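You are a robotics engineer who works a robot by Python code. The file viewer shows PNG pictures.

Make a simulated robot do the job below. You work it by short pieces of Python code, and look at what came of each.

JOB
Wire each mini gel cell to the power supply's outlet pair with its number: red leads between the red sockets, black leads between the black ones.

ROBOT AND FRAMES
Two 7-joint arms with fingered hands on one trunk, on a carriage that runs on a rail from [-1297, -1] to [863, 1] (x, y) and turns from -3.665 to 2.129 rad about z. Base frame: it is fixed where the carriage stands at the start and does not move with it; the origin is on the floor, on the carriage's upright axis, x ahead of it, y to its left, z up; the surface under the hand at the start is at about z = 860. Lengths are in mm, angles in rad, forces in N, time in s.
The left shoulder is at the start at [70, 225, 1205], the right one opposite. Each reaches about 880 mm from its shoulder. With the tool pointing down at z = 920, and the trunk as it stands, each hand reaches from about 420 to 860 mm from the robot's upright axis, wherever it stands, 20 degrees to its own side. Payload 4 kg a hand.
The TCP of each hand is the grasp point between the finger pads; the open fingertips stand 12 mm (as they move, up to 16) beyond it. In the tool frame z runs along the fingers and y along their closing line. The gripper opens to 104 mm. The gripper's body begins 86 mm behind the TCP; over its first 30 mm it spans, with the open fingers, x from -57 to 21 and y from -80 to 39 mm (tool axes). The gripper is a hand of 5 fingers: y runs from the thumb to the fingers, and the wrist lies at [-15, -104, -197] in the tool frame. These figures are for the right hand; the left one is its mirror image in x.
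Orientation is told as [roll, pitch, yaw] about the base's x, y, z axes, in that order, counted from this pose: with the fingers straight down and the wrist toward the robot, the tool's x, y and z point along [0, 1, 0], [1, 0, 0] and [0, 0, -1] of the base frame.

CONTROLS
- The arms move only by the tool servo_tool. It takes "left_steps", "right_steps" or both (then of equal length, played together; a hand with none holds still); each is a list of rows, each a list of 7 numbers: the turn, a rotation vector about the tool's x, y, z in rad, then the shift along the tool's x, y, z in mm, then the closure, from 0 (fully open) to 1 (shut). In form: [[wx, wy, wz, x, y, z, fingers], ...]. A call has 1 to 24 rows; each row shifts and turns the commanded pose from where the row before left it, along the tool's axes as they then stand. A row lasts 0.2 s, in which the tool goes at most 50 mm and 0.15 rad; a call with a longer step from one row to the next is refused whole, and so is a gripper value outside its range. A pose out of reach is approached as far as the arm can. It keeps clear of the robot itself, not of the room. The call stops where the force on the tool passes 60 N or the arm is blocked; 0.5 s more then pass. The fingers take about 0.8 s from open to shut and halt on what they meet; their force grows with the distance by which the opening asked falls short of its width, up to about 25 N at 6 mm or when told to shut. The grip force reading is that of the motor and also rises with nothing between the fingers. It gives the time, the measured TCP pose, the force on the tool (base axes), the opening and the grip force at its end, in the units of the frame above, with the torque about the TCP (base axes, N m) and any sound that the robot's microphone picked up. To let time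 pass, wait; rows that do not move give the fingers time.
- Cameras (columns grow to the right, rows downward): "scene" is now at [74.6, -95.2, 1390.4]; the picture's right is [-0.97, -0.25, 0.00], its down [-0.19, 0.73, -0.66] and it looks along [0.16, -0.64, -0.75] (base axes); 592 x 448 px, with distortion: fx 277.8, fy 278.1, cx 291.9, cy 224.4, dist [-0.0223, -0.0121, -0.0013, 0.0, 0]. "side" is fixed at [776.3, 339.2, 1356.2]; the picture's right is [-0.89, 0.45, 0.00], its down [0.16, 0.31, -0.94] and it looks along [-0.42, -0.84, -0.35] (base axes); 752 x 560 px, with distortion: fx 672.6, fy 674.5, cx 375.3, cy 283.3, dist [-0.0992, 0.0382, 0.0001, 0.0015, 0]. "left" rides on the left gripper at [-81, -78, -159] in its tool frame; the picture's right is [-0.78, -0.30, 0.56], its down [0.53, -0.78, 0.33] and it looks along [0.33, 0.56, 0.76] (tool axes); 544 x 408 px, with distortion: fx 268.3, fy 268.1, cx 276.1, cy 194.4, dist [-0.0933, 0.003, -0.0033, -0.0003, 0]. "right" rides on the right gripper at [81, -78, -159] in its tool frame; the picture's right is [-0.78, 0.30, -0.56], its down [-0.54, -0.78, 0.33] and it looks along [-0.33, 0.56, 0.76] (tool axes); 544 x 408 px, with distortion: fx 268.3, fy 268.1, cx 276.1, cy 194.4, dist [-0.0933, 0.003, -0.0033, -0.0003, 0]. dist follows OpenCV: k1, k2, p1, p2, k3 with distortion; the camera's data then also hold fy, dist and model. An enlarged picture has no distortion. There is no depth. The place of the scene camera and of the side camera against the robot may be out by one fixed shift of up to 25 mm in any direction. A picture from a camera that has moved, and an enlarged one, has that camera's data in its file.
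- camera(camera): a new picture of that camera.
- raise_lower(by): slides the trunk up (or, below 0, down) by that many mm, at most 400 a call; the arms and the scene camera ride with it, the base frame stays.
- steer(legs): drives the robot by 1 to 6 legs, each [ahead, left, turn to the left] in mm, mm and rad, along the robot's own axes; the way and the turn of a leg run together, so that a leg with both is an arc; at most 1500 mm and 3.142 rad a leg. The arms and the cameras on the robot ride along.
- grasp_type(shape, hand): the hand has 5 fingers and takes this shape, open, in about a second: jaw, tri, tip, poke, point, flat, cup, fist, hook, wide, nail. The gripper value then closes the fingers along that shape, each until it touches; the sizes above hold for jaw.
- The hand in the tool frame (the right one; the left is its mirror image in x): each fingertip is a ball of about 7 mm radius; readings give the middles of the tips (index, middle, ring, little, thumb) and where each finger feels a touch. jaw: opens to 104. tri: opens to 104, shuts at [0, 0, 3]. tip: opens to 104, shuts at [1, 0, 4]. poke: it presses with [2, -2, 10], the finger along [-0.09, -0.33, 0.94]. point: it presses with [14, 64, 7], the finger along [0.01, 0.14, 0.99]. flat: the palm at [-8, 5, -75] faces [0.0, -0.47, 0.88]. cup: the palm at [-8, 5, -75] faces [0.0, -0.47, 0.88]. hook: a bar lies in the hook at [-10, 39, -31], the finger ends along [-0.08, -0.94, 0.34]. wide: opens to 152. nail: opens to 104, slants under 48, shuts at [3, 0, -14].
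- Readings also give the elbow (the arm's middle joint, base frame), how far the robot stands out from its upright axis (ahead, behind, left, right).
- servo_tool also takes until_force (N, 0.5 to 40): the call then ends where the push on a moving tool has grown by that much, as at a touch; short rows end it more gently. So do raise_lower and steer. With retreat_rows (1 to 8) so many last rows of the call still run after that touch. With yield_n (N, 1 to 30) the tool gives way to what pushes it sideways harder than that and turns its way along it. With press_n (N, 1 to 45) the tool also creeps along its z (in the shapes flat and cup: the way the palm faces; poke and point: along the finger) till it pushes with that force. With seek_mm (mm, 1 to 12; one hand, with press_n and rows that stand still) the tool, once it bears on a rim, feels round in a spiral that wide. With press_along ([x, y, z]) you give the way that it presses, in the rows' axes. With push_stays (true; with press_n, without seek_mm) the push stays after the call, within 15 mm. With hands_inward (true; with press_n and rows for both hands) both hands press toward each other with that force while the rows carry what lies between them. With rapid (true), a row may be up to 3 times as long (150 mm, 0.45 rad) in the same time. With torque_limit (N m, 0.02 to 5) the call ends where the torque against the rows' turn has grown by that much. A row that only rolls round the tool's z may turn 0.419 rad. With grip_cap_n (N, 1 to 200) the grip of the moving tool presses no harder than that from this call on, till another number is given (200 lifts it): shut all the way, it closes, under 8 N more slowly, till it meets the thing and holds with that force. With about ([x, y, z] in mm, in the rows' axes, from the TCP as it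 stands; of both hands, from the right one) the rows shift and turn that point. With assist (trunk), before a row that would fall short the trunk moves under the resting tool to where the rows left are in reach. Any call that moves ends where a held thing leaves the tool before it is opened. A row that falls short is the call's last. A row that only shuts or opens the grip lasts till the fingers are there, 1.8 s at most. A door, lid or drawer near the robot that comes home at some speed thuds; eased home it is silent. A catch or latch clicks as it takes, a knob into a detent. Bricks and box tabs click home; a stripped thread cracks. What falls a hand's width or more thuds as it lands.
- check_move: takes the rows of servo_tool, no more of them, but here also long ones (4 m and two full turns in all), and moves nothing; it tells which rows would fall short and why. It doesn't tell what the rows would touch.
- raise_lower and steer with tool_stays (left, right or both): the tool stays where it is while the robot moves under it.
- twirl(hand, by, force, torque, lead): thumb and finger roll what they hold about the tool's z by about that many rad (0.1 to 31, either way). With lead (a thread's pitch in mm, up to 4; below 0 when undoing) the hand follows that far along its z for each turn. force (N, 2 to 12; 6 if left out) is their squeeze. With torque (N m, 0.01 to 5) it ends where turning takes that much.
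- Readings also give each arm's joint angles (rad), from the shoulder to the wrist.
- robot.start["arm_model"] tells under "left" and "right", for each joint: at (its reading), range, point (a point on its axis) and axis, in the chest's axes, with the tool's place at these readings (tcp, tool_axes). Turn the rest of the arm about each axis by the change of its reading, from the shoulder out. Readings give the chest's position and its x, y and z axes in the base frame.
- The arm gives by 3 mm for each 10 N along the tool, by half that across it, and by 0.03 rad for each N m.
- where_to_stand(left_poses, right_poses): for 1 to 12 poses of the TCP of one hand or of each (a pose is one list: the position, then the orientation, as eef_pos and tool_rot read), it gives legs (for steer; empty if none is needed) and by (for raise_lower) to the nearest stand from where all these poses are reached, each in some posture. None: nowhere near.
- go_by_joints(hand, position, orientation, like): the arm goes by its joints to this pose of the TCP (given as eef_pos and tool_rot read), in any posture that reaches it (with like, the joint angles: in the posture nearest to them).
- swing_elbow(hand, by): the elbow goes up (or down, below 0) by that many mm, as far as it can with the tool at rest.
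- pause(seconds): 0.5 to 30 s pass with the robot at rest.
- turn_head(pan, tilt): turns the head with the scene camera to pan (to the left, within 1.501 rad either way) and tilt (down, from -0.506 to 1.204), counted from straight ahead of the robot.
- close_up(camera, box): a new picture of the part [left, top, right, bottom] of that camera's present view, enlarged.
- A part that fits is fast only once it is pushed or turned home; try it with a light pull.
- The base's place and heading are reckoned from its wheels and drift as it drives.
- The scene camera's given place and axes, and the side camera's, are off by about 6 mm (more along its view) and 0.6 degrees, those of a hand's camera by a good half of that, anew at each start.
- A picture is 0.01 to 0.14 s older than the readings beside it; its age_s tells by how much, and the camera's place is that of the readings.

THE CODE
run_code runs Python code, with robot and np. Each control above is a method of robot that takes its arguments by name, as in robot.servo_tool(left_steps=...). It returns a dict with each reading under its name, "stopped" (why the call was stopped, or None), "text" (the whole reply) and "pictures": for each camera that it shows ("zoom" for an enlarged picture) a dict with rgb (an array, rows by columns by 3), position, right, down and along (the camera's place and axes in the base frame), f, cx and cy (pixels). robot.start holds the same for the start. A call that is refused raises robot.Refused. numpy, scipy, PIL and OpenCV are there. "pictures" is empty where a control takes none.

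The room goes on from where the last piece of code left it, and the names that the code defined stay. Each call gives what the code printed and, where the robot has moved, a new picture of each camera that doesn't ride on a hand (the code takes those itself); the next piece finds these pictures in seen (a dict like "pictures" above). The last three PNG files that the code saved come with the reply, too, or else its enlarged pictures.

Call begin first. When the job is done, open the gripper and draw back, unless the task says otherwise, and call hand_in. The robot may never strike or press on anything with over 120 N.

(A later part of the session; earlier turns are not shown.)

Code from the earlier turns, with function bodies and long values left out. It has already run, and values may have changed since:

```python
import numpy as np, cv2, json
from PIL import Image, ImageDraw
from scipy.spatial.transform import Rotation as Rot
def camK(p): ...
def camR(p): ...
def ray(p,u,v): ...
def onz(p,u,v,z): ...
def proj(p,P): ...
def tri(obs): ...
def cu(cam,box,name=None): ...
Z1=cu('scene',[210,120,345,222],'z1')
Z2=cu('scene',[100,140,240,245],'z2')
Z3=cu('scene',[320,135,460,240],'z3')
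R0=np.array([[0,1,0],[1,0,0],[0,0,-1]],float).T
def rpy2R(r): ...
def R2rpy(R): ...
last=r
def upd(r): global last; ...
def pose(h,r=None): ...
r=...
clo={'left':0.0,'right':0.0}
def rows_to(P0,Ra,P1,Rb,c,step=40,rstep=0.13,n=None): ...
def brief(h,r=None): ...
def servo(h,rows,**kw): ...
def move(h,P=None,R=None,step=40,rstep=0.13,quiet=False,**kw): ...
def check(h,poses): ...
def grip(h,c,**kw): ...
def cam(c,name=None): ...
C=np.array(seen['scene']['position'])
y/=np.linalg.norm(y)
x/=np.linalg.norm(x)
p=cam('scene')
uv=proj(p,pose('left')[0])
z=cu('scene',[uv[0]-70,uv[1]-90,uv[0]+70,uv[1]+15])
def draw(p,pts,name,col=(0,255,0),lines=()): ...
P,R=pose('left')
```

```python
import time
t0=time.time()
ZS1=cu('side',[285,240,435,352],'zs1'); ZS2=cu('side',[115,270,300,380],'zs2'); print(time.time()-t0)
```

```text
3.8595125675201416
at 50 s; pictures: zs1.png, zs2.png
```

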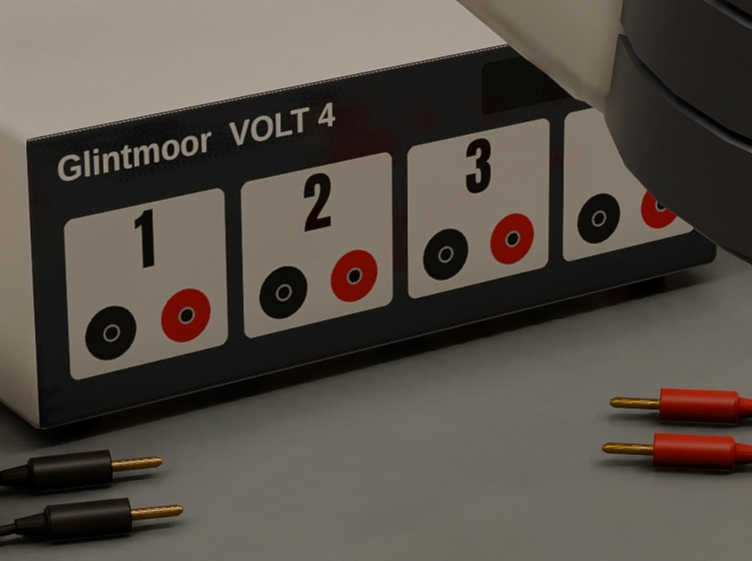

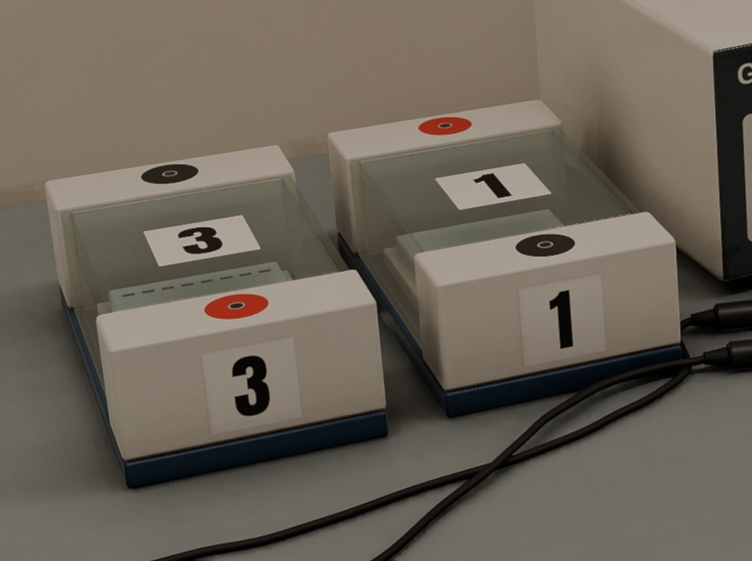

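```python
SK={}
for n,a,b in [('P1k',(104.5,309),(111.5,332)),('P1r',(155,305),(186.5,315)),('P2k',(221,300),(283.5,292)),('P2r',(270.5,296),(354.5,276)),('P3k',(335,291),(445.5,254)),('P3r',(384.5,287),(512.5,239)),('P4k',(448.5,282.5),(598.5,218))]:
    X,e=tri([(Z1,*a),(ZS1,*b)]); SK[n]=X; print(n,X,e)
SK['P4r']=SK['P4k']+SK['P3r']-SK['P3k']
for n,a,b in [('C3r',(141.5,246.5),(236.5,305.5)),('C3k',(227.5,90.5),(169.5,173.5)),('C1k',(352,241),(545,244.5)),('C1r',(408.5,86),(445,125.5))]:
    X,e=tri([(Z2,*a),(ZS2,*b)]); SK[n]=X; print(n,X,e)
zc=np.mean([SK[n][2] for n in ['C3r','C3k','C1k','C1r']])
for n,a in [('C4r',(198,111)),('C4k',(212.5,267)),('C2k',(367,103)),('C2r',(441,257.5))]:
    SK[n]=onz(Z3,*a,zc); print(n,SK[n])
u=SK['P1k']-SK['P4k']; u[2]=0; u/=np.linalg.norm(u); NP=np.cross([0,0,1],u); print(u*100,NP*100)
def unit(v): v=np.array(v,float); return v/np.linalg.norm(v)
def basis(n):
    n=unit(n); a=np.cross([0,0,1],n) if abs(n[2])<0.9 else np.array([1.,0,0])-n*n[0]; a=unit(a); return a,np.cross(n,a)
def rectify(p,X,n,half=20,res=8):
    a,b=basis(n); g=(np.arange(2*half*res)+0.5)/res-half
    A,B=np.meshgrid(g,g); Q=X+A.reshape(-1,1)*a+B.reshape(-1,1)*b
    uv=proj(p,Q).reshape(len(g),len(g),2).astype(np.float32)
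    return cv2.remap(p['rgb'],uv[...,0],uv[...,1],cv2.INTER_CUBIC,borderValue=(0,255,0)),a,b,g
from scipy.optimize import least_squares
from scipy.ndimage import map_coordinates, gaussian_filter
def fitcirc(pts,c0,r0):
    s=least_squares(lambda q:np.hypot(*(pts-q[:2]).T)-q[2],[*c0,r0],loss='cauchy',f_scale=0.15); return s.x,np.abs(s.fun)
def find_disc(p,X,n,rad,search=9):
    "returns the 3D centre on the plane, radius, share of good edge points"
    res=6; half=int(rad+search+5)
    im,a,b,g=rectify(p,X,n,half,res); G=im[...,1].astype(float); bad=(im[...,1]==255)&(im[...,0]==0)
    G[bad]=np.median(G); G=gaussian_filter(G,1)
    k=np.arange(-int((rad+2.5)*res),int((rad+2.5)*res)+1)/res; rr=np.hypot(*np.meshgrid(k,k))
    o=(rr>rad+0.5)&(rr<rad+2.3); i=(rr<rad-0.5)&(rr>rad-4); T=o/o.sum()-i/i.sum()
    sc=cv2.filter2D(G,-1,T); A,B=np.meshgrid(g,g); sc[np.hypot(A,B)>search]=-1e9
    j=np.unravel_index(sc.argmax(),sc.shape); c=np.array([g[j[1]],g[j[0]]]); r=rad
    for it in range(2):
        pts=[]; t=np.arange(-2,2.01,0.05)
        for th in np.linspace(0,2*np.pi,90,endpoint=False):
            d=np.array([np.cos(th),np.sin(th)]); q=c+(r+t)[:,None]*d
            v=map_coordinates(G,[(q[:,1]+half)*res-0.5,(q[:,0]+half)*res-0.5],order=1); dv=np.gradient(gaussian_filter(v,2))
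            m=dv.argmax()
            if 3<m<len(t)-4 and v[-1]-v[0]>15: pts.append(q[m])
        if len(pts)<20: return None,0,0
        s,e=fitcirc(np.array(pts),c,r); c,r=s[:2],s[2]
    return X+c[0]*a+c[1]*b, r, (e<0.3).sum()/90
def nrm(n): return NP if n[0]=='P' else np.array([0,0,1.])
for n in SK:
    p=Z1 if n[0]=='P' else (Z2 if n[1] in '13' else Z3)
    print(n,find_disc(p,SK[n],nrm(n),11 if n[0]=='P' else 13))
```

```text
P1k [ 395.2 -687.   908.4] [2.7, 2.7]
P1r [ 365.6 -690.4  908.3] [2.8, 2.8]
P2k [ 326.6 -693.9  908.9] [3.0, 3.0]
P2r [ 297.2 -697.   908.9] [3.2, 3.2]
P3k [ 258.6 -700.3  909.7] [3.3, 3.3]
P3r [ 228.8 -704.   909.3] [3.5, 3.5]
P4k [ 190.2 -707.3  910. ] [3.4, 3.4]
C3r [ 635.5 -643.4  926.1] [1.8, 1.8]
C3k [ 634.9 -795.9  926.5] [1.8, 1.8]
C1k [ 512.3 -646.   927.1] [2.1, 2.1]
C1r [ 513.3 -798.6  927.4] [2.1, 2.1]
C4r [  34.2 -794.3  926.8]
C4k [  53.8 -642.3  926.8]
C2k [ -81.5 -802.7  926.8]
C2r [ -82.  -649.8  926.8]
[99.5  9.8  0. ] [-9.8 99.5  0. ]
P1k (array([ 396.2, -686.9,  912. ]), np.float64(9.840490655484036), np.float64(1.0))
P1r (array([ 367.1, -690.3,  911.9]), np.float64(9.792235524847012), np.float64(1.0))
P2k (array([ 327.9, -693.8,  912.7]), np.float64(9.811440899562394), np.float64(1.0))
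P2r (array([ 298.8, -696.8,  912.9]), np.float64(9.752911026499355), np.float64(1.0))
P3k (array([ 260.1, -700.1,  913.8]), np.float64(9.773584352034778), np.float64(1.0))
P3r (array([ 231.2, -703.8,  913.4]), np.float64(9.654438109115269), np.float64(1.0))
P4k (array([ 192.5, -707. ,  914.4]), np.float64(9.72948550588578), np.float64(1.0))
P4r (array([ 163.5, -710.7,  914. ]), np.float64(9.694899408343279), np.float64(1.0))
C3r (array([ 637.7, -645.4,  926.1]), np.float64(11.73812100757459), np.float64(1.0))
C3k (array([ 636.8, -798.9,  926.5]), np.float64(11.684712425222271), np.float64(0.9777777777777777))
C1k (array([ 514.4, -648.6,  927.1]), np.float64(11.722195291451873), np.float64(1.0))
C1r (array([ 515.2, -801.9,  927.4]), np.float64(11.670829802795149), np.float64(1.0))
C4r (array([  34. , -794.7,  926.8]), np.float64(11.621676564841902), np.float64(0.9888888888888889))
C4k (array([  54. , -642.7,  926.8]), np.float64(11.653366139856574), np.float64(1.0))
C2k (array([ -81.5, -802.9,  926.8]), np.float64(11.614866987824506), np.float64(0.9888888888888889))
C2r (array([ -81.7, -649.6,  926.8]), np.float64(11.634060452355904), np.float64(1.0))
at 50 s; pictures: none, as the robot has not moved
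```

```python
UP=np.array([0,0,1.]); sg={'left':-1,'right':1}
def handR(h,d,y,a):
    d=unit(d); y=np.array(y,float); y=unit(y-d*(y@d)); s=sg[h]; a=np.radians(a); w=-s*np.cross(d,y)
    return np.array([s*(np.cos(a)*d+np.sin(a)*w),y,np.sin(a)*d-np.cos(a)*w]).T
def flatR(h,d,a,roll=0):
    "plug level, pin along d; roll>0 lifts the thumb side"
    d=unit(d); y=-sg[h]*np.cross(UP,d); y=np.cos(np.radians(roll))*y-np.sin(np.radians(roll))*UP
    return handR(h,d,y,a)
def hd(deg): 
    "direction: 0 = away from the robot (-y), + to the robot's left"
    t=np.radians(deg); return np.array([np.sin(t),-np.cos(t),0])
def downR(h,ydeg,a): return handR(h,-UP,hd(ydeg),a)
OBS=[]
def see_sockets(p,camname,names=None,show=None,search=9):
    out=[];pts=[]
    H,W=p['rgb'].shape[:2]
    for n in (names or SK):
        v=SK[n]-p['position']
        if unit(v)@p['along']<0.55 or -unit(v)@nrm(n)<0.25: continue
        u=proj(p,SK[n])
        if not(15<u[0]<W-15 and 15<u[1]<H-15): continue
        rad=9.9 if n[0]=='P' else 11.9
        X,r,q=find_disc(p,SK[n],nrm(n),rad,search)
        if X is not None and q>0.8 and abs(r-rad)<0.7:
            out.append(dict(cam=camname,p={k:v for k,v in p.items() if k!='rgb'},n=n,uv=proj(p,X),r=r)); pts.append(X)
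    if show: draw(p,pts,show)
    return out
def calib_view(c,show=None):
    p=cam(c); o=see_sockets(p,c,show=show,search=12); got=[]
    for grp in (['P'],['C1','C3'],['C2','C4']):
        uv=np.array([q['uv'] for q in o if any(q['n'].startswith(g) for g in grp)])
        if len(uv)==0: continue
        lo=np.maximum(uv.min(0)-25,0); hi=np.minimum(uv.max(0)+25,[p['rgb'].shape[1],p['rgb'].shape[0]])
        z=cu(c,[*lo,*hi]); got+=see_sockets(z,c,[q['n'] for q in o if any(q['n'].startswith(g) for g in grp)],search=12)
    OBS.extend(got); print(c,[q['n'] for q in got]); return p
views=[([400,-560,1060],flatR('left',hd(-90),20)),([340,-540,1020],flatR('left',hd(-45),40)),([320,-560,1000],flatR('left',hd(0),40,20))]
print(check('left',views))
for i,(P,R) in enumerate(views):
    move('left',P,R); calib_view('left','v%d'%i)
```

```text
left hand would fall short: row 3 (row 3: joint 6, 7 at its end (1 is at the shoulder); short by 6.0 mm and 0.175 rad; another posture of the arm reaches the last pose; with assist the robot looks for a place from which the rows are in reach)
left fingertips at the last pose, as now bent (base frame): [[340.0, -563.0, 990.0], [327.0, -523.0, 1031.0], [323.0, -506.0, 1028.0], [321.0, -493.0, 1026.0], [299.0, -562.0, 1006.0]]
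left t 52.5 pos [400.9, -559.2, 1061.8] rot [-0.348, 0.003, -1.568] F [0.6, -0.8, 0.2] w 30.3 gf 0.1 stop None
left []
left t 54.9 pos [340.1, -540.7, 1018.9] rot [-0.703, 0.001, -0.789] F [-0.6, 0.4, 0.2] w 30.3 gf 0.0 stop None
left []
left t 56.6 pos [324.8, -557.4, 1004.4] rot [-0.725, 0.277, -0.179] F [0.7, 0.5, -0.3] w 30.3 gf 0.0 stop None
  OFF by 7.0 mm 0.187 rad
left []
at 57 s; pictures: scene, side, v0.png, v1.png, v2.png
```

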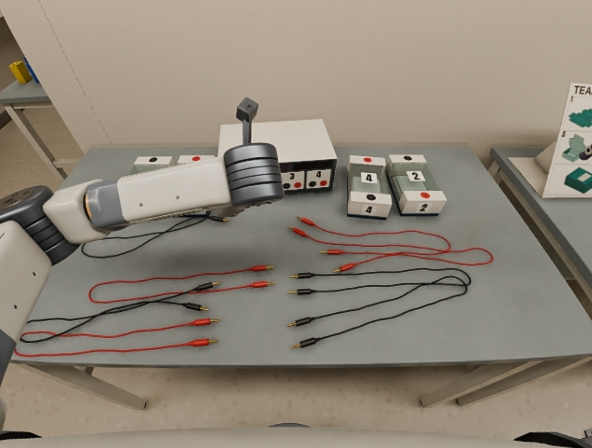

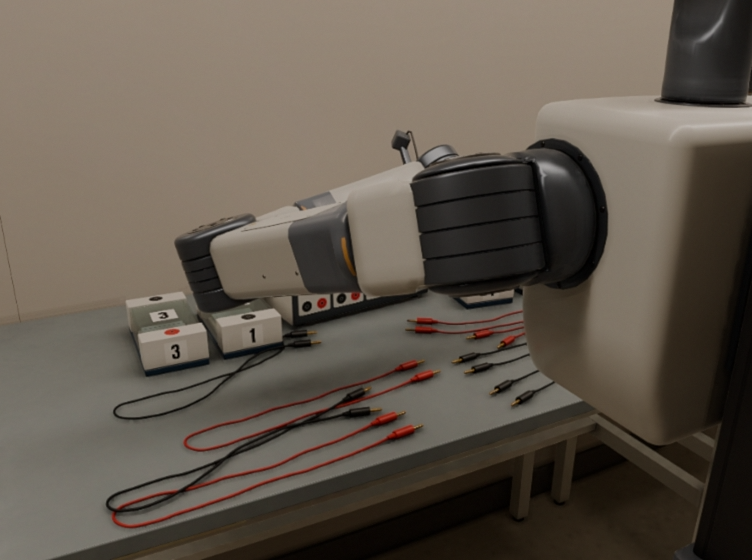

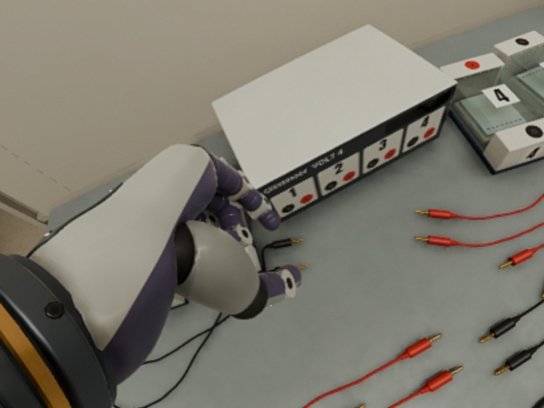

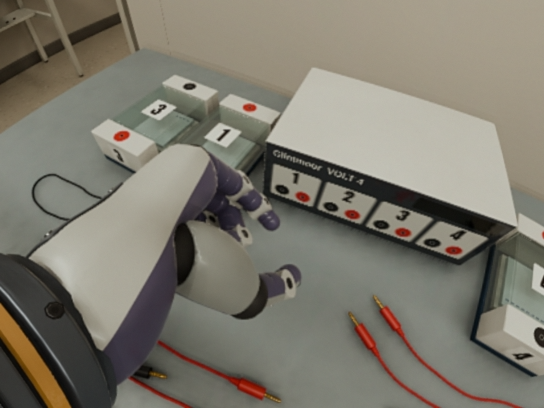

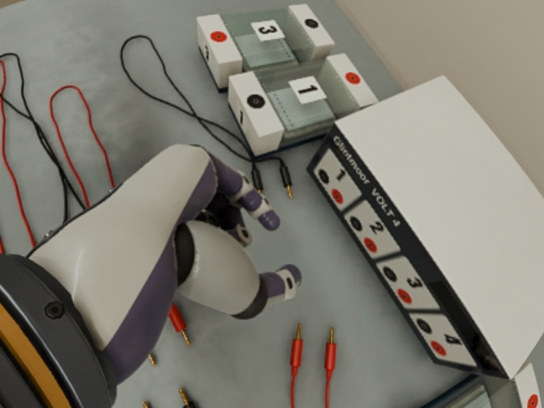

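```python
p=cam('left')
for n in SK:
    v=SK[n]-p['position']
    print(n,proj(p,SK[n]),round(unit(v)@p['along'],2),round(-unit(v)@nrm(n),2),find_disc(p,SK[n],nrm(n),9.9 if n[0]=='P' else 11.9,12) if unit(v)@p['along']>0.6 else '')
draw(p,list(SK.values()),'a')
AM=robot.start['arm_model']
def fk(h,q,full=False):
    m=AM[h]; R=np.eye(3); t=np.zeros(3); pts=[]; axs=[]
    for i in range(7):
        p=np.array(m['point'][i]); a=unit(m['axis'][i]); pts.append(R@p+t); axs.append(R@a)
        Ri=Rot.from_rotvec(a*(q[i]-m['at'][i])).as_matrix(); t=R@(p-Ri@p)+t; R=R@Ri
    P=R@np.array(m['tcp'])+t; Rt=R@np.array(m['tool_axes']).T
    return (P,Rt,np.array(pts),np.array(axs)) if full else (P,Rt)
def chest(r=None):
    r=r or last; return np.array(r['chest position']),np.array(r['chest axes']).T
for h in ['left','right']:
    cp,cR=chest(); P,R,pts,_=fk(h,last[h+'_joint angles'],True); P0,Rr=pose(h)
    print(h,last[h+'_joint angles'],cp+cR@P-P0,Rot.from_matrix(Rr.T@cR@R).as_rotvec()*1000,cp+cR@pts[3],last[h+'_elbow'])
print(last['text'])
```

```text
P1k [332.6 164.9] 0.97 0.54 (array([ 382.7, -688.3,  912.1]), np.float64(7.192666458596991), np.float64(0.13333333333333333))
P1r [346.2 184.2] 0.97 0.55 (array([ 376.9, -689.3,  909.3]), np.float64(10.580360833601745), np.float64(0.15555555555555556))
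P2k [364.4 210.8] 0.95 0.56 (array([ 336.6, -692.9,  905.4]), np.float64(9.23814752018694), np.float64(0.07777777777777778))
P2r [378.7 231.6] 0.92 0.55 (array([ 302. , -696.5,  909.9]), np.float64(10.979864435735932), np.float64(0.18888888888888888))
P3k [397.7 259.9] 0.88 0.55 (None, 0, 0)
P3r [412.8 281.9] 0.85 0.54 (array([ 228.1, -704.1,  911.5]), np.float64(10.296522157453758), np.float64(0.2222222222222222))
P4k [431.8 311.4] 0.79 0.52 (None, 0, 0)
P4r [446.5 333.5] 0.75 0.5 (array([ 148.3, -712.2,  912.4]), np.float64(10.38787912178699), np.float64(0.23333333333333334))
C3r [229.7  28.9] 0.83 0.59 (array([ 630.8, -650.6,  926.1]), np.float64(12.395470902968007), np.float64(0.17777777777777778))
C3k [318.9  16.4] 0.81 0.51 (None, 0, 0)
C1k [266.8  91.1] 0.93 0.72 (array([ 521. , -652.5,  927.1]), np.float64(11.354286688412285), np.float64(0.15555555555555556))
C1r [359.9  69.2] 0.87 0.59 (None, 0, 0)
C4r [541.9 383.7] 0.54 0.56 
C4k [454.7 458.7] 0.55 0.68 
C2k [546.5 425.4] 0.41 0.48 
C2r [462.1 481.6] 0.37 0.54 
left [1.234, 0.44, -1.339, 2.016, 0.586, -2.012, 3.004] [-0.8  0.6 -0.6] [-1.2 -0.6  1.2] [ 600.2 -370.  1104.9] [598.9, -370.4, 1103.2]
right [0.777, 1.902, -0.522, 1.984, -1.398, 1.1, -2.878] [-0.9  1.3  0.9] [0.  0.5 1. ] [-300.6   -8.8 1289.4] [-300.6, -9.6, 1287.5]
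time_s: 56.6
left_eef_pos: [324.8, -557.4, 1004.4]
left_tool_rot: [-0.725, 0.277, -0.179]
left_wrist_force: [0.7, 0.5, -0.3]
left_ft_torque: [-0.01, 0.02, -0.01]
left_gripper_width: 30.3
left_finger_force: 0.0
left_shape: tip
left_fingertips: [[-0.1, 22.2, 3.6], [9.7, -4.6, -47.1], [24.9, -7.1, -55.8], [36.5, -7.4, -61.6], [0.3, -22.3, 2.9]]
left_joint angles: [1.234, 0.44, -1.339, 2.016, 0.586, -2.012, 3.004]
left_elbow: [598.9, -370.4, 1103.2]
left hand out of reach, approached as far as the arm can: row 6 (row 6: joint 6, 7 at its end (1 is at the shoulder); short by 2.0 mm and 0.07 rad)
right_eef_pos: [-230.7, -425.5, 1147.6]
right_tool_rot: [0.0, 0.0, -1.574]
right_wrist_force: [0.0, 0.4, 0.0]
right_ft_torque: [0.03, 0.04, 0.01]
right_gripper_width: 103.7
right_finger_force: 0.1
right_shape: tip
right_fingertips: [[1.1, 57.7, 2.4], [-8.5, -3.9, -46.6], [-24.4, -6.9, -55.6], [-36.5, -9.0, -62.1], [0.6, -60.7, 2.2]]
right_joint angles: [0.777, 1.902, -0.522, 1.984, -1.398, 1.1, -2.878]
right_elbow: [-300.6, -9.6, 1287.5]
left joints allow a turn about the tool's z of: [6.283, 0.0]
trunk travel left (down, up): [-700.0, 240.0]
robot x, y, heading: [250.4, 2.0, -1.57]
stands out: [574.0, 228.0, 834.0, 1767.0]
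chest position: [249.2, 0.8, 1205.0]
chest axes: [[-0.0032, -1.0, 0.0001], [1.0, -0.0032, -0.0003], [0.0003, 0.0001, 1.0]]
head pan, tilt: [-0.002, 0.85]
at 57 s; pictures: a.png
```

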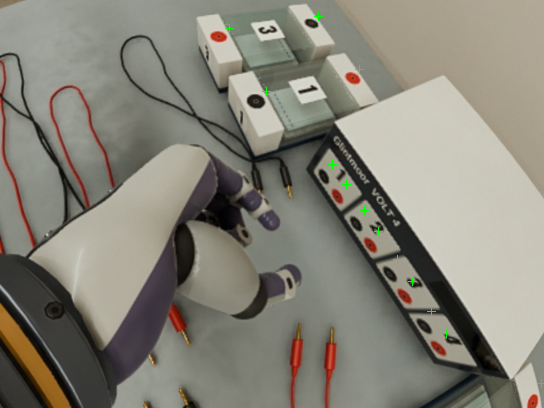

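```python
man={'P1k':(324.5,176),'P1r':(337,196),'P4r':(438.5,348.5),'C3r':(218.5,36),'C3k':(311,23),'C1k':(255.5,101),'C1r':(352.5,78)}
s=least_squares(lambda t:np.concatenate([proj(p,SK[n]+t)-np.array(u) for n,u in man.items()]),np.zeros(3)); print(s.x,s.fun)
SK0={k:v.copy() for k,v in SK.items()}
for z_,c in [(Z1,'scene'),(Z2,'scene'),(Z3,'scene'),(ZS1,'side'),(ZS2,'side')]:
    o=see_sockets(z_,c); OBS.extend(o); print([q['n'] for q in o])
SH=s.x
for n in SK: SK[n]=SK[n]+SH
calib_view('left','v0')
LIM=np.array(AM['left']['range'])
def ik(h,P,R,q0,cp=None,cR=None,iters=60,center=0.0):
    if cp is None: cp,cR=chest()
    P=cR.T@(np.array(P,float)-cp); R=cR.T@R; q=np.array(q0,float).copy()
    for i in range(iters):
        Pq,Rq,pts,axs=fk(h,q,True)
        e=np.r_[(P-Pq)/200,Rot.from_matrix(R@Rq.T).as_rotvec()]
        if np.linalg.norm(e)<1e-4 and (center==0 or i>iters-10): break
        J=np.vstack([np.cross(axs,Pq-pts).T/200,axs.T]); Jp=J.T@np.linalg.inv(J@J.T+1e-4*np.eye(6))
        dq=Jp@e
        if center and i<iters-10:
            x=(q-LIM.mean(1))/((LIM[:,1]-LIM[:,0])/2); dq+=(np.eye(7)-Jp@J)@(-center*x**5)
        dq*=min(1,0.4/np.abs(dq).max()); q=np.clip(q+dq,LIM[:,0],LIM[:,1])
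    Pq,Rq,pts,axs=fk(h,q,True)
    err=np.linalg.norm(np.r_[(P-Pq)/200,Rot.from_matrix(R@Rq.T).as_rotvec()])
    return q,err,cp+pts@cR.T
def margin(q): return np.minimum(q-LIM[:,0],LIM[:,1]-q)
def postures(h,P,R,n=30,cp=None,cR=None,seed=0):
    rg=np.random.default_rng(seed); out=[]
    for i in range(n):
        q,e,pts=ik(h,P,R,LIM[:,0]+rg.random(7)*(LIM[:,1]-LIM[:,0]),cp,cR,center=0.5)
        if e<2e-3 and all(np.abs(q-o[0]).max()>0.7 for o in out): out.append((q,margin(q).min(),pts[3],pts[5]))
    return sorted(out,key=lambda o:-o[1])
def showp(h,P,R,**kw):
    for q,m,el,wr in postures(h,P,R,**kw)[:4]: print('   ',np.round(q,2).tolist(),'margin %.2f'%m,'elbow',el,'wrist',wr)
for n in ['P1k','P3k']:
  for a in [20,40]:
    for roll in [0,-25]:
        print(n,a,roll); showp('left',SK[n]+NP*20,flatR('left',-NP,a,roll),n=12)
```

```text
[-8.8 18.3 -2.3] [-1.3  0.3 -0.1  0.1 -0.7  0.7  1.2  0.4  0.5 -0.6  0.7 -0.1  0.1 -1. ]
['P1k', 'P1r', 'P2k', 'P2r', 'P3k', 'P3r', 'P4k', 'P4r']
['P1k', 'C3r', 'C3k', 'C1k', 'C1r']
['P4r', 'C4r', 'C4k', 'C2k', 'C2r']
['P1k', 'P1r', 'P2k', 'P2r', 'P3k', 'P3r', 'P4k']
['C3r', 'C3k', 'C1k', 'C1r']
left []
P1k 20 0
    [1.62, 0.17, -2.04, 1.25, -1.9, 1.65, -0.24] margin 0.36 elbow [ 513.3 -408.1 1213.1] wrist [ 272.6 -577.9 1086.3]
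    [0.69, -0.37, -0.11, 1.25, 2.16, 1.82, -1.38] margin 0.03 elbow [ 346.7 -286.5  974.9] wrist [ 272.6 -577.9 1086.3]
P1k 20 -25
    [1.52, -0.09, -2.19, 0.94, -1.99, 1.9, -0.39] margin 0.11 elbow [ 425.2 -405.9 1177.3] wrist [ 206.5 -584.4 1025.4]
    [0.76, -0.34, -0.35, 0.94, -1.15, -1.9, 1.87] margin 0.06 elbow [ 354.4 -302.6  986.9] wrist [ 206.5 -584.5 1025.3]
    [0.74, -0.38, -0.25, 0.94, 1.88, 1.85, -1.29] margin 0.02 elbow [ 340.9 -295.7  987.5] wrist [ 206.5 -584.4 1025.3]
P1k 40 0
    [1.62, 0.18, -2.14, 1.45, -2.14, 1.64, 0.17] margin 0.37 elbow [ 517.5 -407.6 1212.2] wrist [ 267.  -521.5 1047.6]
    [0.53, -0.22, -0.38, 1.45, -0.89, -1.71, 2.07] margin 0.19 elbow [ 393.1 -251.8  928.6] wrist [ 266.9 -521.6 1047.5]
    [0.5, -0.28, -0.3, 1.45, 2.16, 1.65, -1.12] margin 0.12 elbow [ 373.6 -243.1  929.4] wrist [ 267.  -521.4 1047.5]
    [1.68, 0.14, -2.23, 1.45, 1.08, -1.58, -2.93] margin 0.07 elbow [ 505.4 -408.2 1229.5] wrist [ 266.9 -521.5 1047.5]
P1k 40 -25
    [0.56, -0.24, -0.49, 1.21, -1.22, -1.72, 2.03] margin 0.16 elbow [ 383.3 -257.7  935.6] wrist [ 217.2 -526.5  990.2]
    [1.55, -0.05, -2.29, 1.21, -2.16, 1.86, -0.02] margin 0.14 elbow [ 442.6 -408.5 1185.5] wrist [ 217.2 -526.4  990.2]
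P3k 20 0
    [1.5, -0.24, -1.95, 0.72, -1.92, 1.72, -0.37] margin 0.16 elbow [ 373.7 -393.9 1173.7] wrist [ 136.  -591.2 1087.6]
    [1.32, -0.22, -1.51, 0.72, 0.72, -1.87, 2.66] margin 0.13 elbow [ 380.9 -387.9 1126.2] wrist [ 135.9 -591.2 1087.5]
P3k 20 -25
P3k 40 0
    [1.52, -0.19, -2.06, 1.0, -2.09, 1.69, 0.05] margin 0.21 elbow [ 391.  -399.1 1177.4] wrist [ 130.5 -534.7 1048.8]
P3k 40 -25
at 57 s; pictures: v0.png
```

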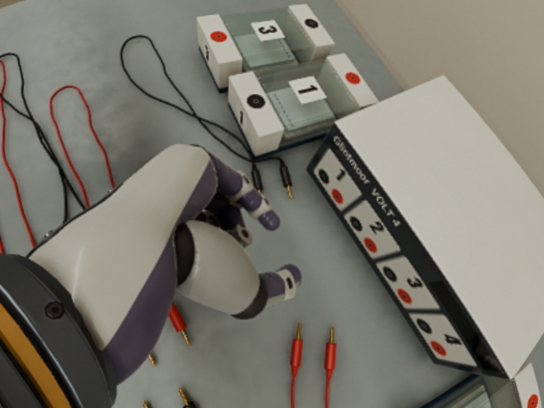

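```python
p=cam('left')
for n in SK:
    v=SK[n]-p['position']
    if unit(v)@p['along']>0.6: print(n,SK[n],find_disc(p,SK[n],nrm(n),9.9 if n[0]=='P' else 11.9,12))
z=cu('left',[300,140,420,260])
for n in ['P1k','P1r','P2k','P2r']: print(n,find_disc(z,SK[n],nrm(n),9.9,12))
draw(z,list(SK.values()),'a')
Image.fromarray(np.hstack([rectify(z,SK['P1r'],NP)[0],rectify(p,SK['P1r'],NP)[0]])).save('b.png')
```

```text
P1k [ 386.4 -668.7  906.1] (array([ 386.4, -668.7,  906.6]), np.float64(9.535859586972087), np.float64(0.43333333333333335))
P1r [ 356.8 -672.1  906. ] (array([ 357. , -672.1,  906. ]), np.float64(9.458887357266246), np.float64(0.45555555555555555))
P2k [ 317.8 -675.6  906.5] (array([ 317.9, -675.6,  907.5]), np.float64(9.48363457652115), np.float64(0.4666666666666667))
P2r [ 288.4 -678.7  906.6] (array([ 288.4, -678.7,  907.3]), np.float64(9.45892495381372), np.float64(0.4888888888888889))
P3k [ 249.8 -682.   907.4] (array([ 250.1, -681.9,  909.2]), np.float64(9.469408133732504), np.float64(0.5333333333333333))
P3r [ 220.  -685.7  907. ] (array([ 220.9, -685.7,  908.4]), np.float64(9.272646399289288), np.float64(0.4888888888888889))
P4k [ 181.5 -689.   907.7] (array([ 183.2, -688.8,  909.9]), np.float64(9.725443830546471), np.float64(0.5333333333333333))
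P4r [ 151.7 -692.7  907.3] (array([ 153.4, -692.6,  908.7]), np.float64(9.219593652298302), np.float64(0.5222222222222223))
C3r [ 626.8 -625.1  923.8] (array([ 627.9, -623.2,  923.8]), np.float64(11.150052975458188), np.float64(0.4666666666666667))
C3k [ 626.1 -777.5  924.2] (array([ 624.4, -776.3,  924.2]), np.float64(10.789336038967077), np.float64(0.36666666666666664))
C1k [ 503.6 -627.6  924.8] (array([ 503.8, -626.9,  924.8]), np.float64(11.109717383142991), np.float64(0.5777777777777777))
C1r [ 504.5 -780.3  925.1] (array([ 503.5, -778.9,  925.1]), np.float64(11.038871429462006), np.float64(0.4666666666666667))
P1k (array([ 385.3, -668.8,  906.6]), np.float64(9.829929996244779), np.float64(1.0))
P1r (array([ 356.1, -672.2,  906.3]), np.float64(9.816390531800263), np.float64(1.0))
P2k (array([ 316.9, -675.7,  907.5]), np.float64(9.783876509472812), np.float64(1.0))
P2r (array([ 287.8, -678.8,  907.7]), np.float64(9.761600465689032), np.float64(1.0))
at 57 s; pictures: a.png, b.png
```

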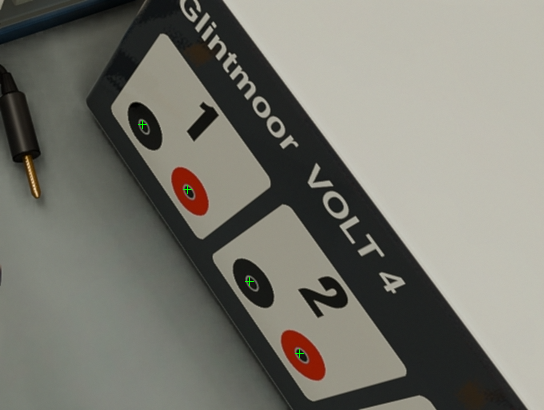

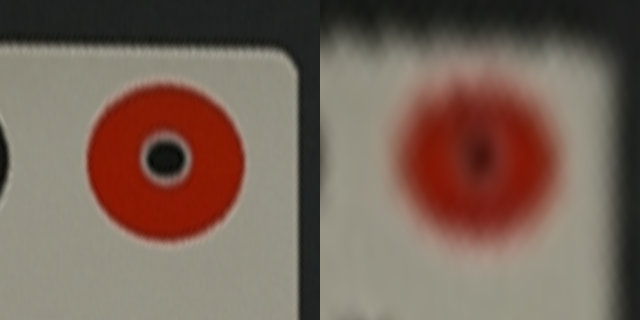

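```python
def visible(p,n,m=12):
    v=SK[n]-p['position']; H,W=p['rgb'].shape[:2]
    if unit(v)@p['along']<0.55 or -unit(v)@nrm(n)<0.25: return False
    u=proj(p,SK[n]); return m<u[0]<W-m and m<u[1]<H-m
def undist_uv(p,X):
    return proj(p,X)
def calib_view(c,show=None,groups=(['P1','P2'],['P3','P4'],['C1','C3'],['C2','C4'])):
    p=cam(c,show); got=[]
    for grp in groups:
        ns=[n for n in SK if n[:2] in grp and visible(p,n)]
        if not ns: continue
        uv=np.array([proj(p,SK[n]) for n in ns])
        lo=np.maximum(uv.min(0)-22,0); hi=np.minimum(uv.max(0)+22,[p['rgb'].shape[1],p['rgb'].shape[0]])
        z=cu(c,[*lo,*hi]); got+=see_sockets(z,c,ns,search=8 if c in('left','right') else 9)
    OBS.extend(got); print(c,[q['n'] for q in got]); return p
calib_view('left','v0')
def go(h,P=None,R=None,**kw):
    P0,Ra=pose(h); P=P0 if P is None else np.array(P,float); R=Ra if R is None else R
    n=int(min(24,max(1,np.linalg.norm(P-P0)/60,np.linalg.norm(Rot.from_matrix(Ra.T@R).as_rotvec())/0.2)))
    t=robot.check_move(**{h+'_steps':rows_to(P0,Ra,P,R,clo[h],n=n)})['text']
    if not t.startswith('every row'): raise RuntimeError(t)
    return move(h,P,R,**kw)
go('left',[400,-540,1120],flatR('left',hd(-60),20))
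calib_view('left','v1')
for n in ['C1r','C3k','C3r']:
    for yd in [-90,-45]:
        print(n,yd); showp('left',SK[n]+UP*20,downR('left',yd,40),n=10)
for P in [[410,-590,870],[300,-430,870],[370,-300,870]]:
    print(P); showp('left',P,flatR('left',hd(-90),40),n=10)
```

```text
left ['P1k', 'P1r', 'P2k', 'P2r', 'P3k', 'P3r', 'P4k', 'P4r', 'C3r', 'C3k', 'C1k', 'C1r']
left t 58.6 pos [398.0, -540.4, 1121.1] rot [-0.341, 0.002, -1.048] F [0.0, -0.2, 0.0] w 30.3 gf 0.1 stop None
left ['P1k', 'P1r', 'P2k', 'P2r', 'P3k', 'P3r', 'P4k', 'P4r', 'C3k', 'C1r']
C1r -90
    [1.0, 0.6, -0.76, 1.02, -1.53, 0.86, 1.23] margin 0.98 elbow [ 653.6 -322.2 1059.4] wrist [ 608.9 -638.8 1083.3]
    [0.88, 0.4, -0.26, 1.02, 1.21, -1.1, -1.96] margin 0.80 elbow [ 599.3 -325.9 1014.7] wrist [ 608.9 -638.9 1083.4]
    [1.73, 0.6, -2.4, 1.02, -2.76, -0.49, -2.78] margin 0.10 elbow [ 652.5 -358.8 1233.2] wrist [ 608.9 -638.9 1083.4]
C1r -45
    [0.76, 0.25, -0.33, 1.31, 0.16, -0.98, -0.79] margin 0.65 elbow [ 550.2 -313.3  975.5] wrist [ 478.2 -606.5 1083.4]
    [1.68, 0.56, -2.15, 1.31, -2.61, 0.58, -2.62] margin 0.25 elbow [ 639.1 -367.5 1224.3] wrist [ 478.4 -606.5 1083.4]
C3k -90
    [1.05, 0.64, -0.61, 0.71, -1.4, 1.06, 0.88] margin 0.68 elbow [ 667.7 -321.7 1078.3] wrist [ 730.5 -636.1 1082.4]
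    [1.01, 0.32, 0.35, 0.71, 0.84, -1.39, -2.36] margin 0.61 elbow [ 586.9 -351.7 1046.5] wrist [ 730.5 -636.2 1082.5]
    [1.64, 0.67, -2.4, 0.71, -2.8, -0.81, -2.78] margin 0.06 elbow [ 674.3 -345.8 1206.2] wrist [ 730.6 -636.2 1082.5]
C3k -45
    [0.73, 0.29, -0.01, 1.24, 0.32, -0.95, -1.19] margin 0.69 elbow [ 569.4 -303.9  973. ] wrist [ 599.9 -603.8 1082.5]
    [1.7, 0.75, -2.21, 1.24, -2.58, 0.35, -2.74] margin 0.26 elbow [ 691.6 -331.3 1224.6] wrist [ 600.  -603.7 1082.5]
    [0.82, 0.59, -0.51, 1.24, -2.62, 0.81, 2.34] margin 0.24 elbow [ 652.7 -294.1 1017.7] wrist [ 600.  -603.7 1082.4]
C3r -90
    [0.42, 0.98, -0.26, 1.54, -1.42, 0.96, 1.22] margin 0.97 elbow [ 753.4 -167.4 1033.9] wrist [ 731.1 -483.6 1082. ]
    [0.38, 0.8, -0.03, 1.54, 1.52, -1.15, -1.91] margin 0.86 elbow [ 717.5 -177.   989.6] wrist [ 731.1 -483.7 1082.1]
    [-0.97, 2.19, 0.21, 1.54, 0.73, 0.55, -0.16] margin 0.18 elbow [ 747.6 -248.1 1299. ] wrist [ 731.1 -483.6 1082. ]
C3r -45
    [0.29, 0.47, 0.04, 1.89, 0.4, -1.14, -0.98] margin 0.62 elbow [ 626.6 -177.5  917.2] wrist [ 600.5 -451.3 1082.1]
    [0.29, 0.5, 0.02, 1.89, -2.74, 1.13, 2.2] margin 0.12 elbow [ 635.  -175.9  921.2] wrist [ 600.6 -451.2 1082. ]
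    [1.5, 1.21, -1.86, 1.89, -2.82, 0.69, -2.82] margin 0.04 elbow [ 783.9 -209.9 1186.8] wrist [ 600.6 -451.3 1082.1]
[410, -590, 870]
    [0.97, 0.98, -1.34, 1.71, -2.0, 0.44, -2.11] margin 0.80 elbow [ 744.1 -244.  1089.3] wrist [ 548.3 -485.6 1011.4]
    [1.77, 0.78, -2.49, 1.71, 2.34, 0.16, 0.33] margin 0.07 elbow [ 703.9 -319.1 1237. ] wrist [ 548.2 -485.7 1011.5]
[300, -430, 870]
    [0.13, 0.67, -0.63, 2.25, -2.68, 0.97, -1.96] margin 0.18 elbow [ 674.8 -124.   932.6] wrist [ 438.3 -325.6 1011.4]
[370, -300, 870]
at 59 s; pictures: scene, side, v0.png, v1.png
```

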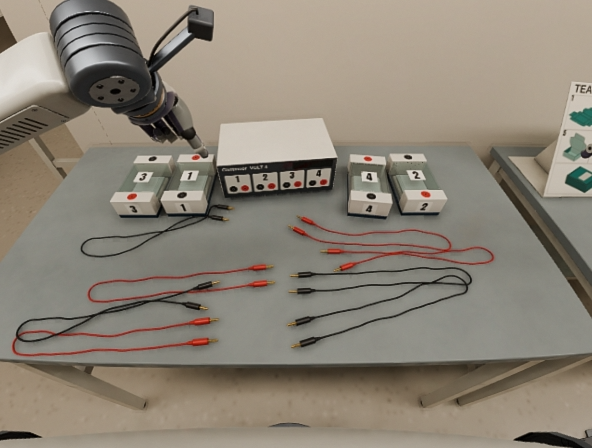

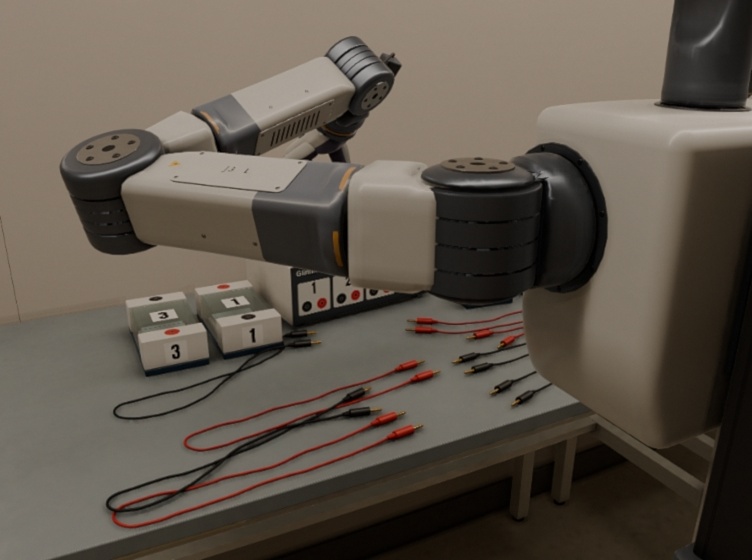

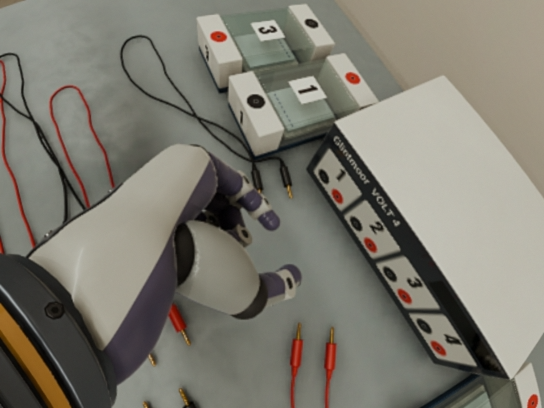

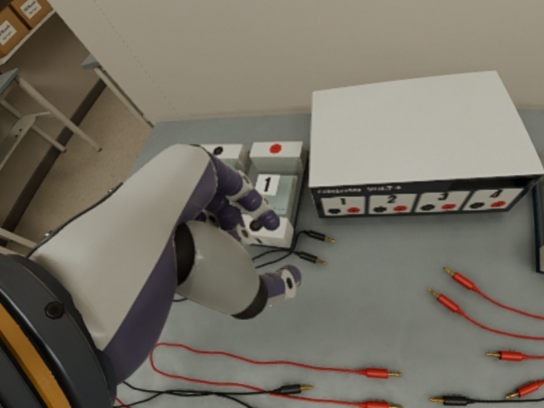

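```python
upd(robot.raise_lower(by=100)); brief('left'); print(last['left_joint angles'],last['chest position'])
P,R=np.array([430,-520,1190.]),flatR('left',hd(-60),20)
q=np.array(last['left_joint angles']); q0=q+[0,0,0,0,-np.pi,-2*q[5],-np.pi]; q1,e,pts=ik('left',P,R,q0,center=0.3); print(np.round(q1,2).tolist(),e)
r=upd(robot.go_by_joints(hand='left',position=P.tolist(),orientation=R2rpy(R).tolist(),like=q1.tolist())); print(r['text'])
```

```text
left t 60.4 pos [397.7, -540.4, 1219.4] rot [-0.341, 0.002, -1.046] F [-0.4, 0.6, 0.4] w 30.3 gf 0.2 stop None
[1.574, 0.82, -1.246, 2.121, 1.033, -1.691, 1.822] [248.7, 1.5, 1303.4]
[1.84, 0.98, -1.64, 2.23, -2.07, 1.44, -1.22] 6.0344814061860885e-09
time_s: 65.5
left_eef_pos: [430.1, -520.6, 1190.1]
left_tool_rot: [-0.347, -0.004, -1.046]
left_wrist_force: [0.6, 0.4, -0.1]
left_ft_torque: [0.0, 0.0, -0.04]
left_gripper_width: 30.3
left_finger_force: 0.2
left_shape: tip
left_fingertips: [[-0.1, 22.2, 3.6], [9.7, -4.6, -47.1], [24.9, -7.1, -55.8], [36.5, -7.4, -61.6], [0.3, -22.3, 2.9]]
left_joint angles: [1.81, 0.984, -1.618, 2.236, -2.082, 1.459, -1.216]
left_elbow: [747.9, -270.5, 1351.6]
right_eef_pos: [-230.9, -424.8, 1247.6]
right_tool_rot: [0.0, 0.0, -1.574]
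right_wrist_force: [0.2, 0.2, 0.2]
right_ft_torque: [0.02, -0.01, 0.01]
right_gripper_width: 103.7
right_finger_force: 0.2
right_shape: tip
right_fingertips: [[1.1, 57.7, 2.4], [-8.5, -3.9, -46.6], [-24.4, -6.9, -55.6], [-36.5, -9.0, -62.1], [0.6, -60.7, 2.2]]
right_joint angles: [0.784, 1.899, -0.527, 1.986, -1.401, 1.101, -2.878]
right_elbow: [-299.9, -13.2, 1391.9]
trunk travel left (down, up): [-800.0, 140.0]
robot x, y, heading: [250.4, 2.0, -1.57]
stands out: [561.0, 228.0, 834.0, 1767.0]
chest position: [250.0, 1.0, 1303.9]
chest axes: [[-0.0032, -1.0, 0.0001], [1.0, -0.0032, 0.0], [0.0, 0.0001, 1.0]]
head pan, tilt: [-0.002, 0.85]
at 66 s; pictures: scene, side
```

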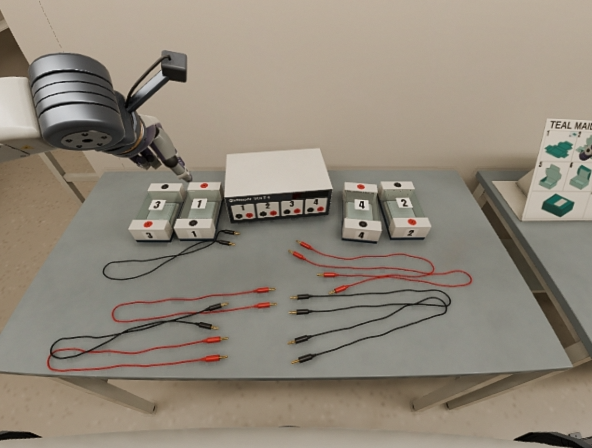

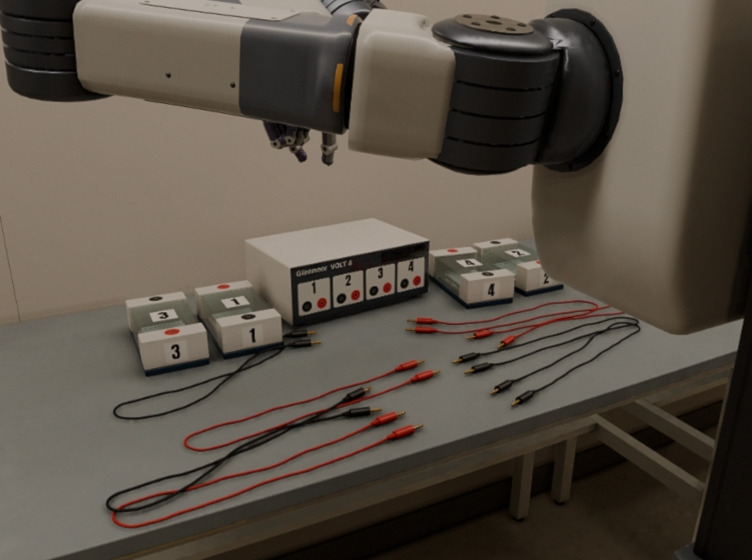

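```python
calib_view('scene'); calib_view('side')
views=[([340,-540,1020],flatR('left',hd(-45),40)),([340,-600,1000],flatR('left',hd(0),20,15)),([430,-560,1060],flatR('left',hd(-90),20)),([560,-640,1060],downR('left',-90,45)),([500,-620,1040],downR('left',-50,45))]
for i,(P,R) in enumerate(views):
    go('left',P,R); print(last['left_joint angles'],last['left_elbow']); calib_view('left','v%d'%i)
```

```text
scene []
side ['P4k']
left t 67.0 pos [337.0, -539.0, 1019.8] rot [-0.699, 0.003, -0.788] F [0.3, 0.1, -0.4] w 30.3 gf 0.1 stop None
  OFF by 3.2 mm 0.004 rad
[1.328, 0.686, -1.803, 2.154, -2.864, 1.471, -0.431] [673.6, -338.4, 1236.5]
left ['P1k', 'P1r', 'P2k', 'P2r', 'P3k', 'P3r', 'P4k', 'P4r', 'C3r', 'C3k', 'C1r']
left t 69.0 pos [342.1, -601.4, 1000.0] rot [-0.351, 0.265, 0.006] F [-0.9, -0.4, -1.0] w 30.3 gf 0.0 stop None
[1.295, 0.372, -1.504, 1.564, -2.244, 1.799, -0.258] [576.4, -380.9, 1219.3]
left ['C3r', 'C1k', 'C1r']
left t 72.0 pos [431.2, -558.8, 1061.3] rot [-0.346, 0.002, -1.578] F [-0.4, -0.2, 0.2] w 30.3 gf 0.1 stop None
[1.492, 1.051, -1.677, 1.993, -2.138, 0.838, -1.869] [757.7, -256.3, 1288.5]
left ['P1k', 'P1r', 'P2k', 'P2r', 'P3k', 'P3r', 'C4r', 'C2k']
Traceback (most recent call last):
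  File "code17", line 5, in <module>
    go('left',P,R); print(last['left_joint angles'],last['left_elbow']); calib_view('left','v%d'%i)
    ~~^^^^^^^^^^^^
  File "code15", line 22, in go
    if not t.startswith('every row'): raise RuntimeError(t)
                                      ^^^^^^^^^^^^^^^^^^^^^
RuntimeError: left hand would fall short: row 6, 7, 8, 9 (row 6: joint 3, 7 at its end (1 is at the shoulder); short by 6.0 mm and 0.052 rad; another posture of the arm reaches the last pose; with assist the robot looks for a place from which the rows are in reach)
left fingertips at the last pose, as now bent (base frame): [[537.0, -643.0, 1056.0], [563.0, -614.0, 1099.0], [566.0, -619.0, 1116.0], [567.0, -623.0, 1128.0], [581.0, -642.0, 1057.0]]
at 72 s; pictures: scene, side, v0.png, v1.png, v2.png
```

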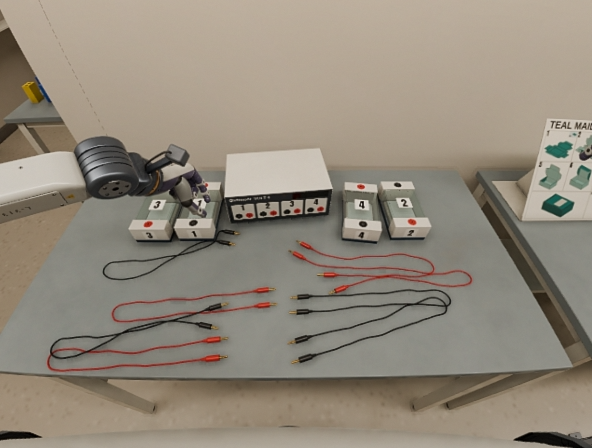

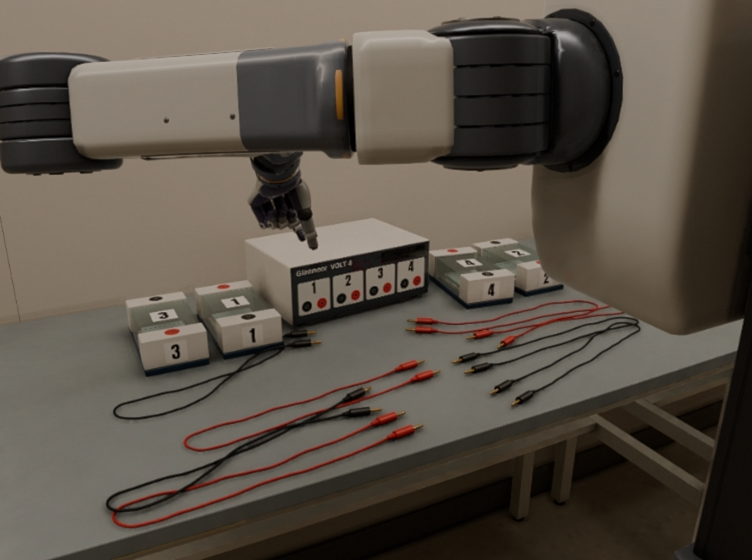

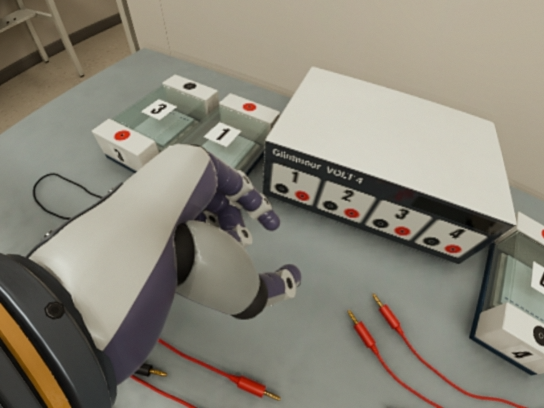

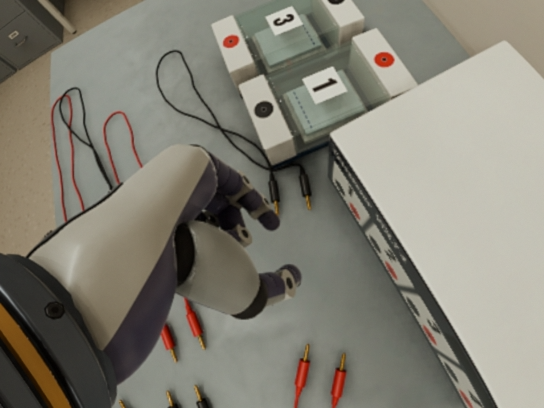

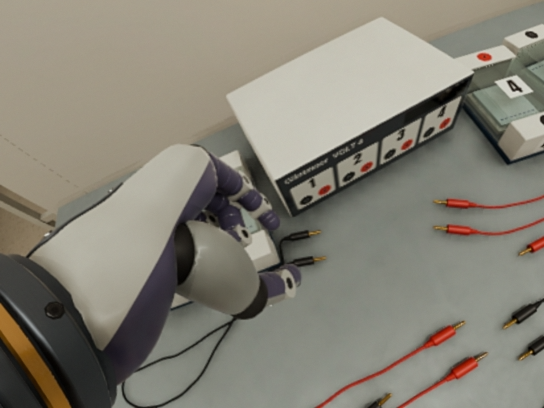

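```python
OBS=[o for o in OBS if not (o['cam']=='side' and o['n']=='P4k' and o is not None and OBS.index(o)>35)] if False else OBS
idx=[i for i,o in enumerate(OBS) if o['cam']=='side' and o['n']=='P4k']; print(idx); del OBS[idx[-1]]
CAL={c:np.zeros(9) for c in ['left','right','scene','side']}   # rotvec(cam), shift(cam), shift(base)
CAL['scene'][6:]=SH; CAL['side'][6:]=SH
def fix(p,c,cal=None):
    k=CAL[c] if cal is None else cal; raw=p.get('raw') or {a:np.array(p[a],float) for a in ['position','right','down','along']}
    R=camR(raw); R2=R@Rot.from_rotvec(k[:3]).as_matrix(); q=dict(p); q['raw']=raw; q['cam']=c
    q['position']=raw['position']+R@k[3:6]+k[6:]; q['right'],q['down'],q['along']=R2.T; return q
def cam(c,name=None):
    p=robot.camera(camera=c)['pictures'][c]
    if name: Image.fromarray(p['rgb']).save(name+'.png')
    return fix(p,c)
def cu(c,box,name=None):
    p=robot.close_up(camera=c,box=[float(b) for b in box])['pictures']['zoom']
    if name: Image.fromarray(p['rgb']).save(name+'.png')
    return fix(p,c)
go('left',[640,-480,1170],flatR('left',hd(-90),0))
calib_view('scene'); calib_view('side')
grip('right',0.72)
P,R=np.array([60,-520,1190.]),flatR('right',hd(60),20)
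q1,e,pts=ik('right',P,R,[1.81, 0.984, -1.618, 2.236, -2.082, 1.459, -1.216],center=0.3); print(np.round(q1,2).tolist(),e,pts[3])
def jpath(h,q1,n=10):
    q0=np.array(last[h+'_joint angles']); cp,cR=chest()
    for t in np.linspace(0,1,n+1):
        P,R,pts,_=fk(h,q0+t*(q1-q0),True); print('   tcp',cp+cR@P,'wrist',cp+cR@pts[5],'elbow',cp+cR@pts[3])
jpath('right',q1,5)
```

```text
[24, 51]
left t 73.9 pos [639.3, -478.6, 1170.1] rot [-0.001, -0.001, -1.57] F [0.4, -0.3, -0.2] w 30.3 gf 0.1 stop None
scene ['P1k', 'P1r', 'P2k', 'P2r', 'P3k', 'P3r', 'P4k', 'P4r', 'C3r', 'C3k', 'C1k', 'C1r', 'C4r', 'C4k', 'C2k', 'C2r']
side ['P1k', 'P1r', 'P2k', 'P2r', 'P3k', 'P3r', 'P4k', 'P4r', 'C3r', 'C3k', 'C1k', 'C1r', 'C4r', 'C4k', 'C2k']
[1.82, 1.0, -1.63, 2.23, -2.08, 1.43, -1.24] 6.285370372025137e-09 [-252.3 -261.6 1355.5]
   tcp [-230.9 -424.4 1248.3] wrist [-245.4 -319.8 1445.4] elbow [-300.2   -8.4 1392.1]
   tcp [-183.4 -443.  1202.8] wrist [-220.3 -344.9 1400.4] elbow [-313.7  -43.9 1341.4]
   tcp [-119.6 -467.7 1177.1] wrist [-168.9 -373.9 1374. ] elbow [-315.1  -95.9 1309.4]
   tcp [ -51.4 -490.4 1169.3] wrist [-100.7 -394.7 1365.3] elbow [-304.7 -155.9 1301. ]
   tcp [  10.9 -507.6 1174.8] wrist [ -26.9 -399.9 1367.1] elbow [-283.4 -214.1 1317.2]
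   tcp [  60. -520. 1190.] wrist [  41.6 -388.8 1370.2] elbow [-252.3 -261.6 1355.5]
at 76 s; pictures: scene, side, 112_zoom.png, 113_zoom.png, 114_zoom.png
```

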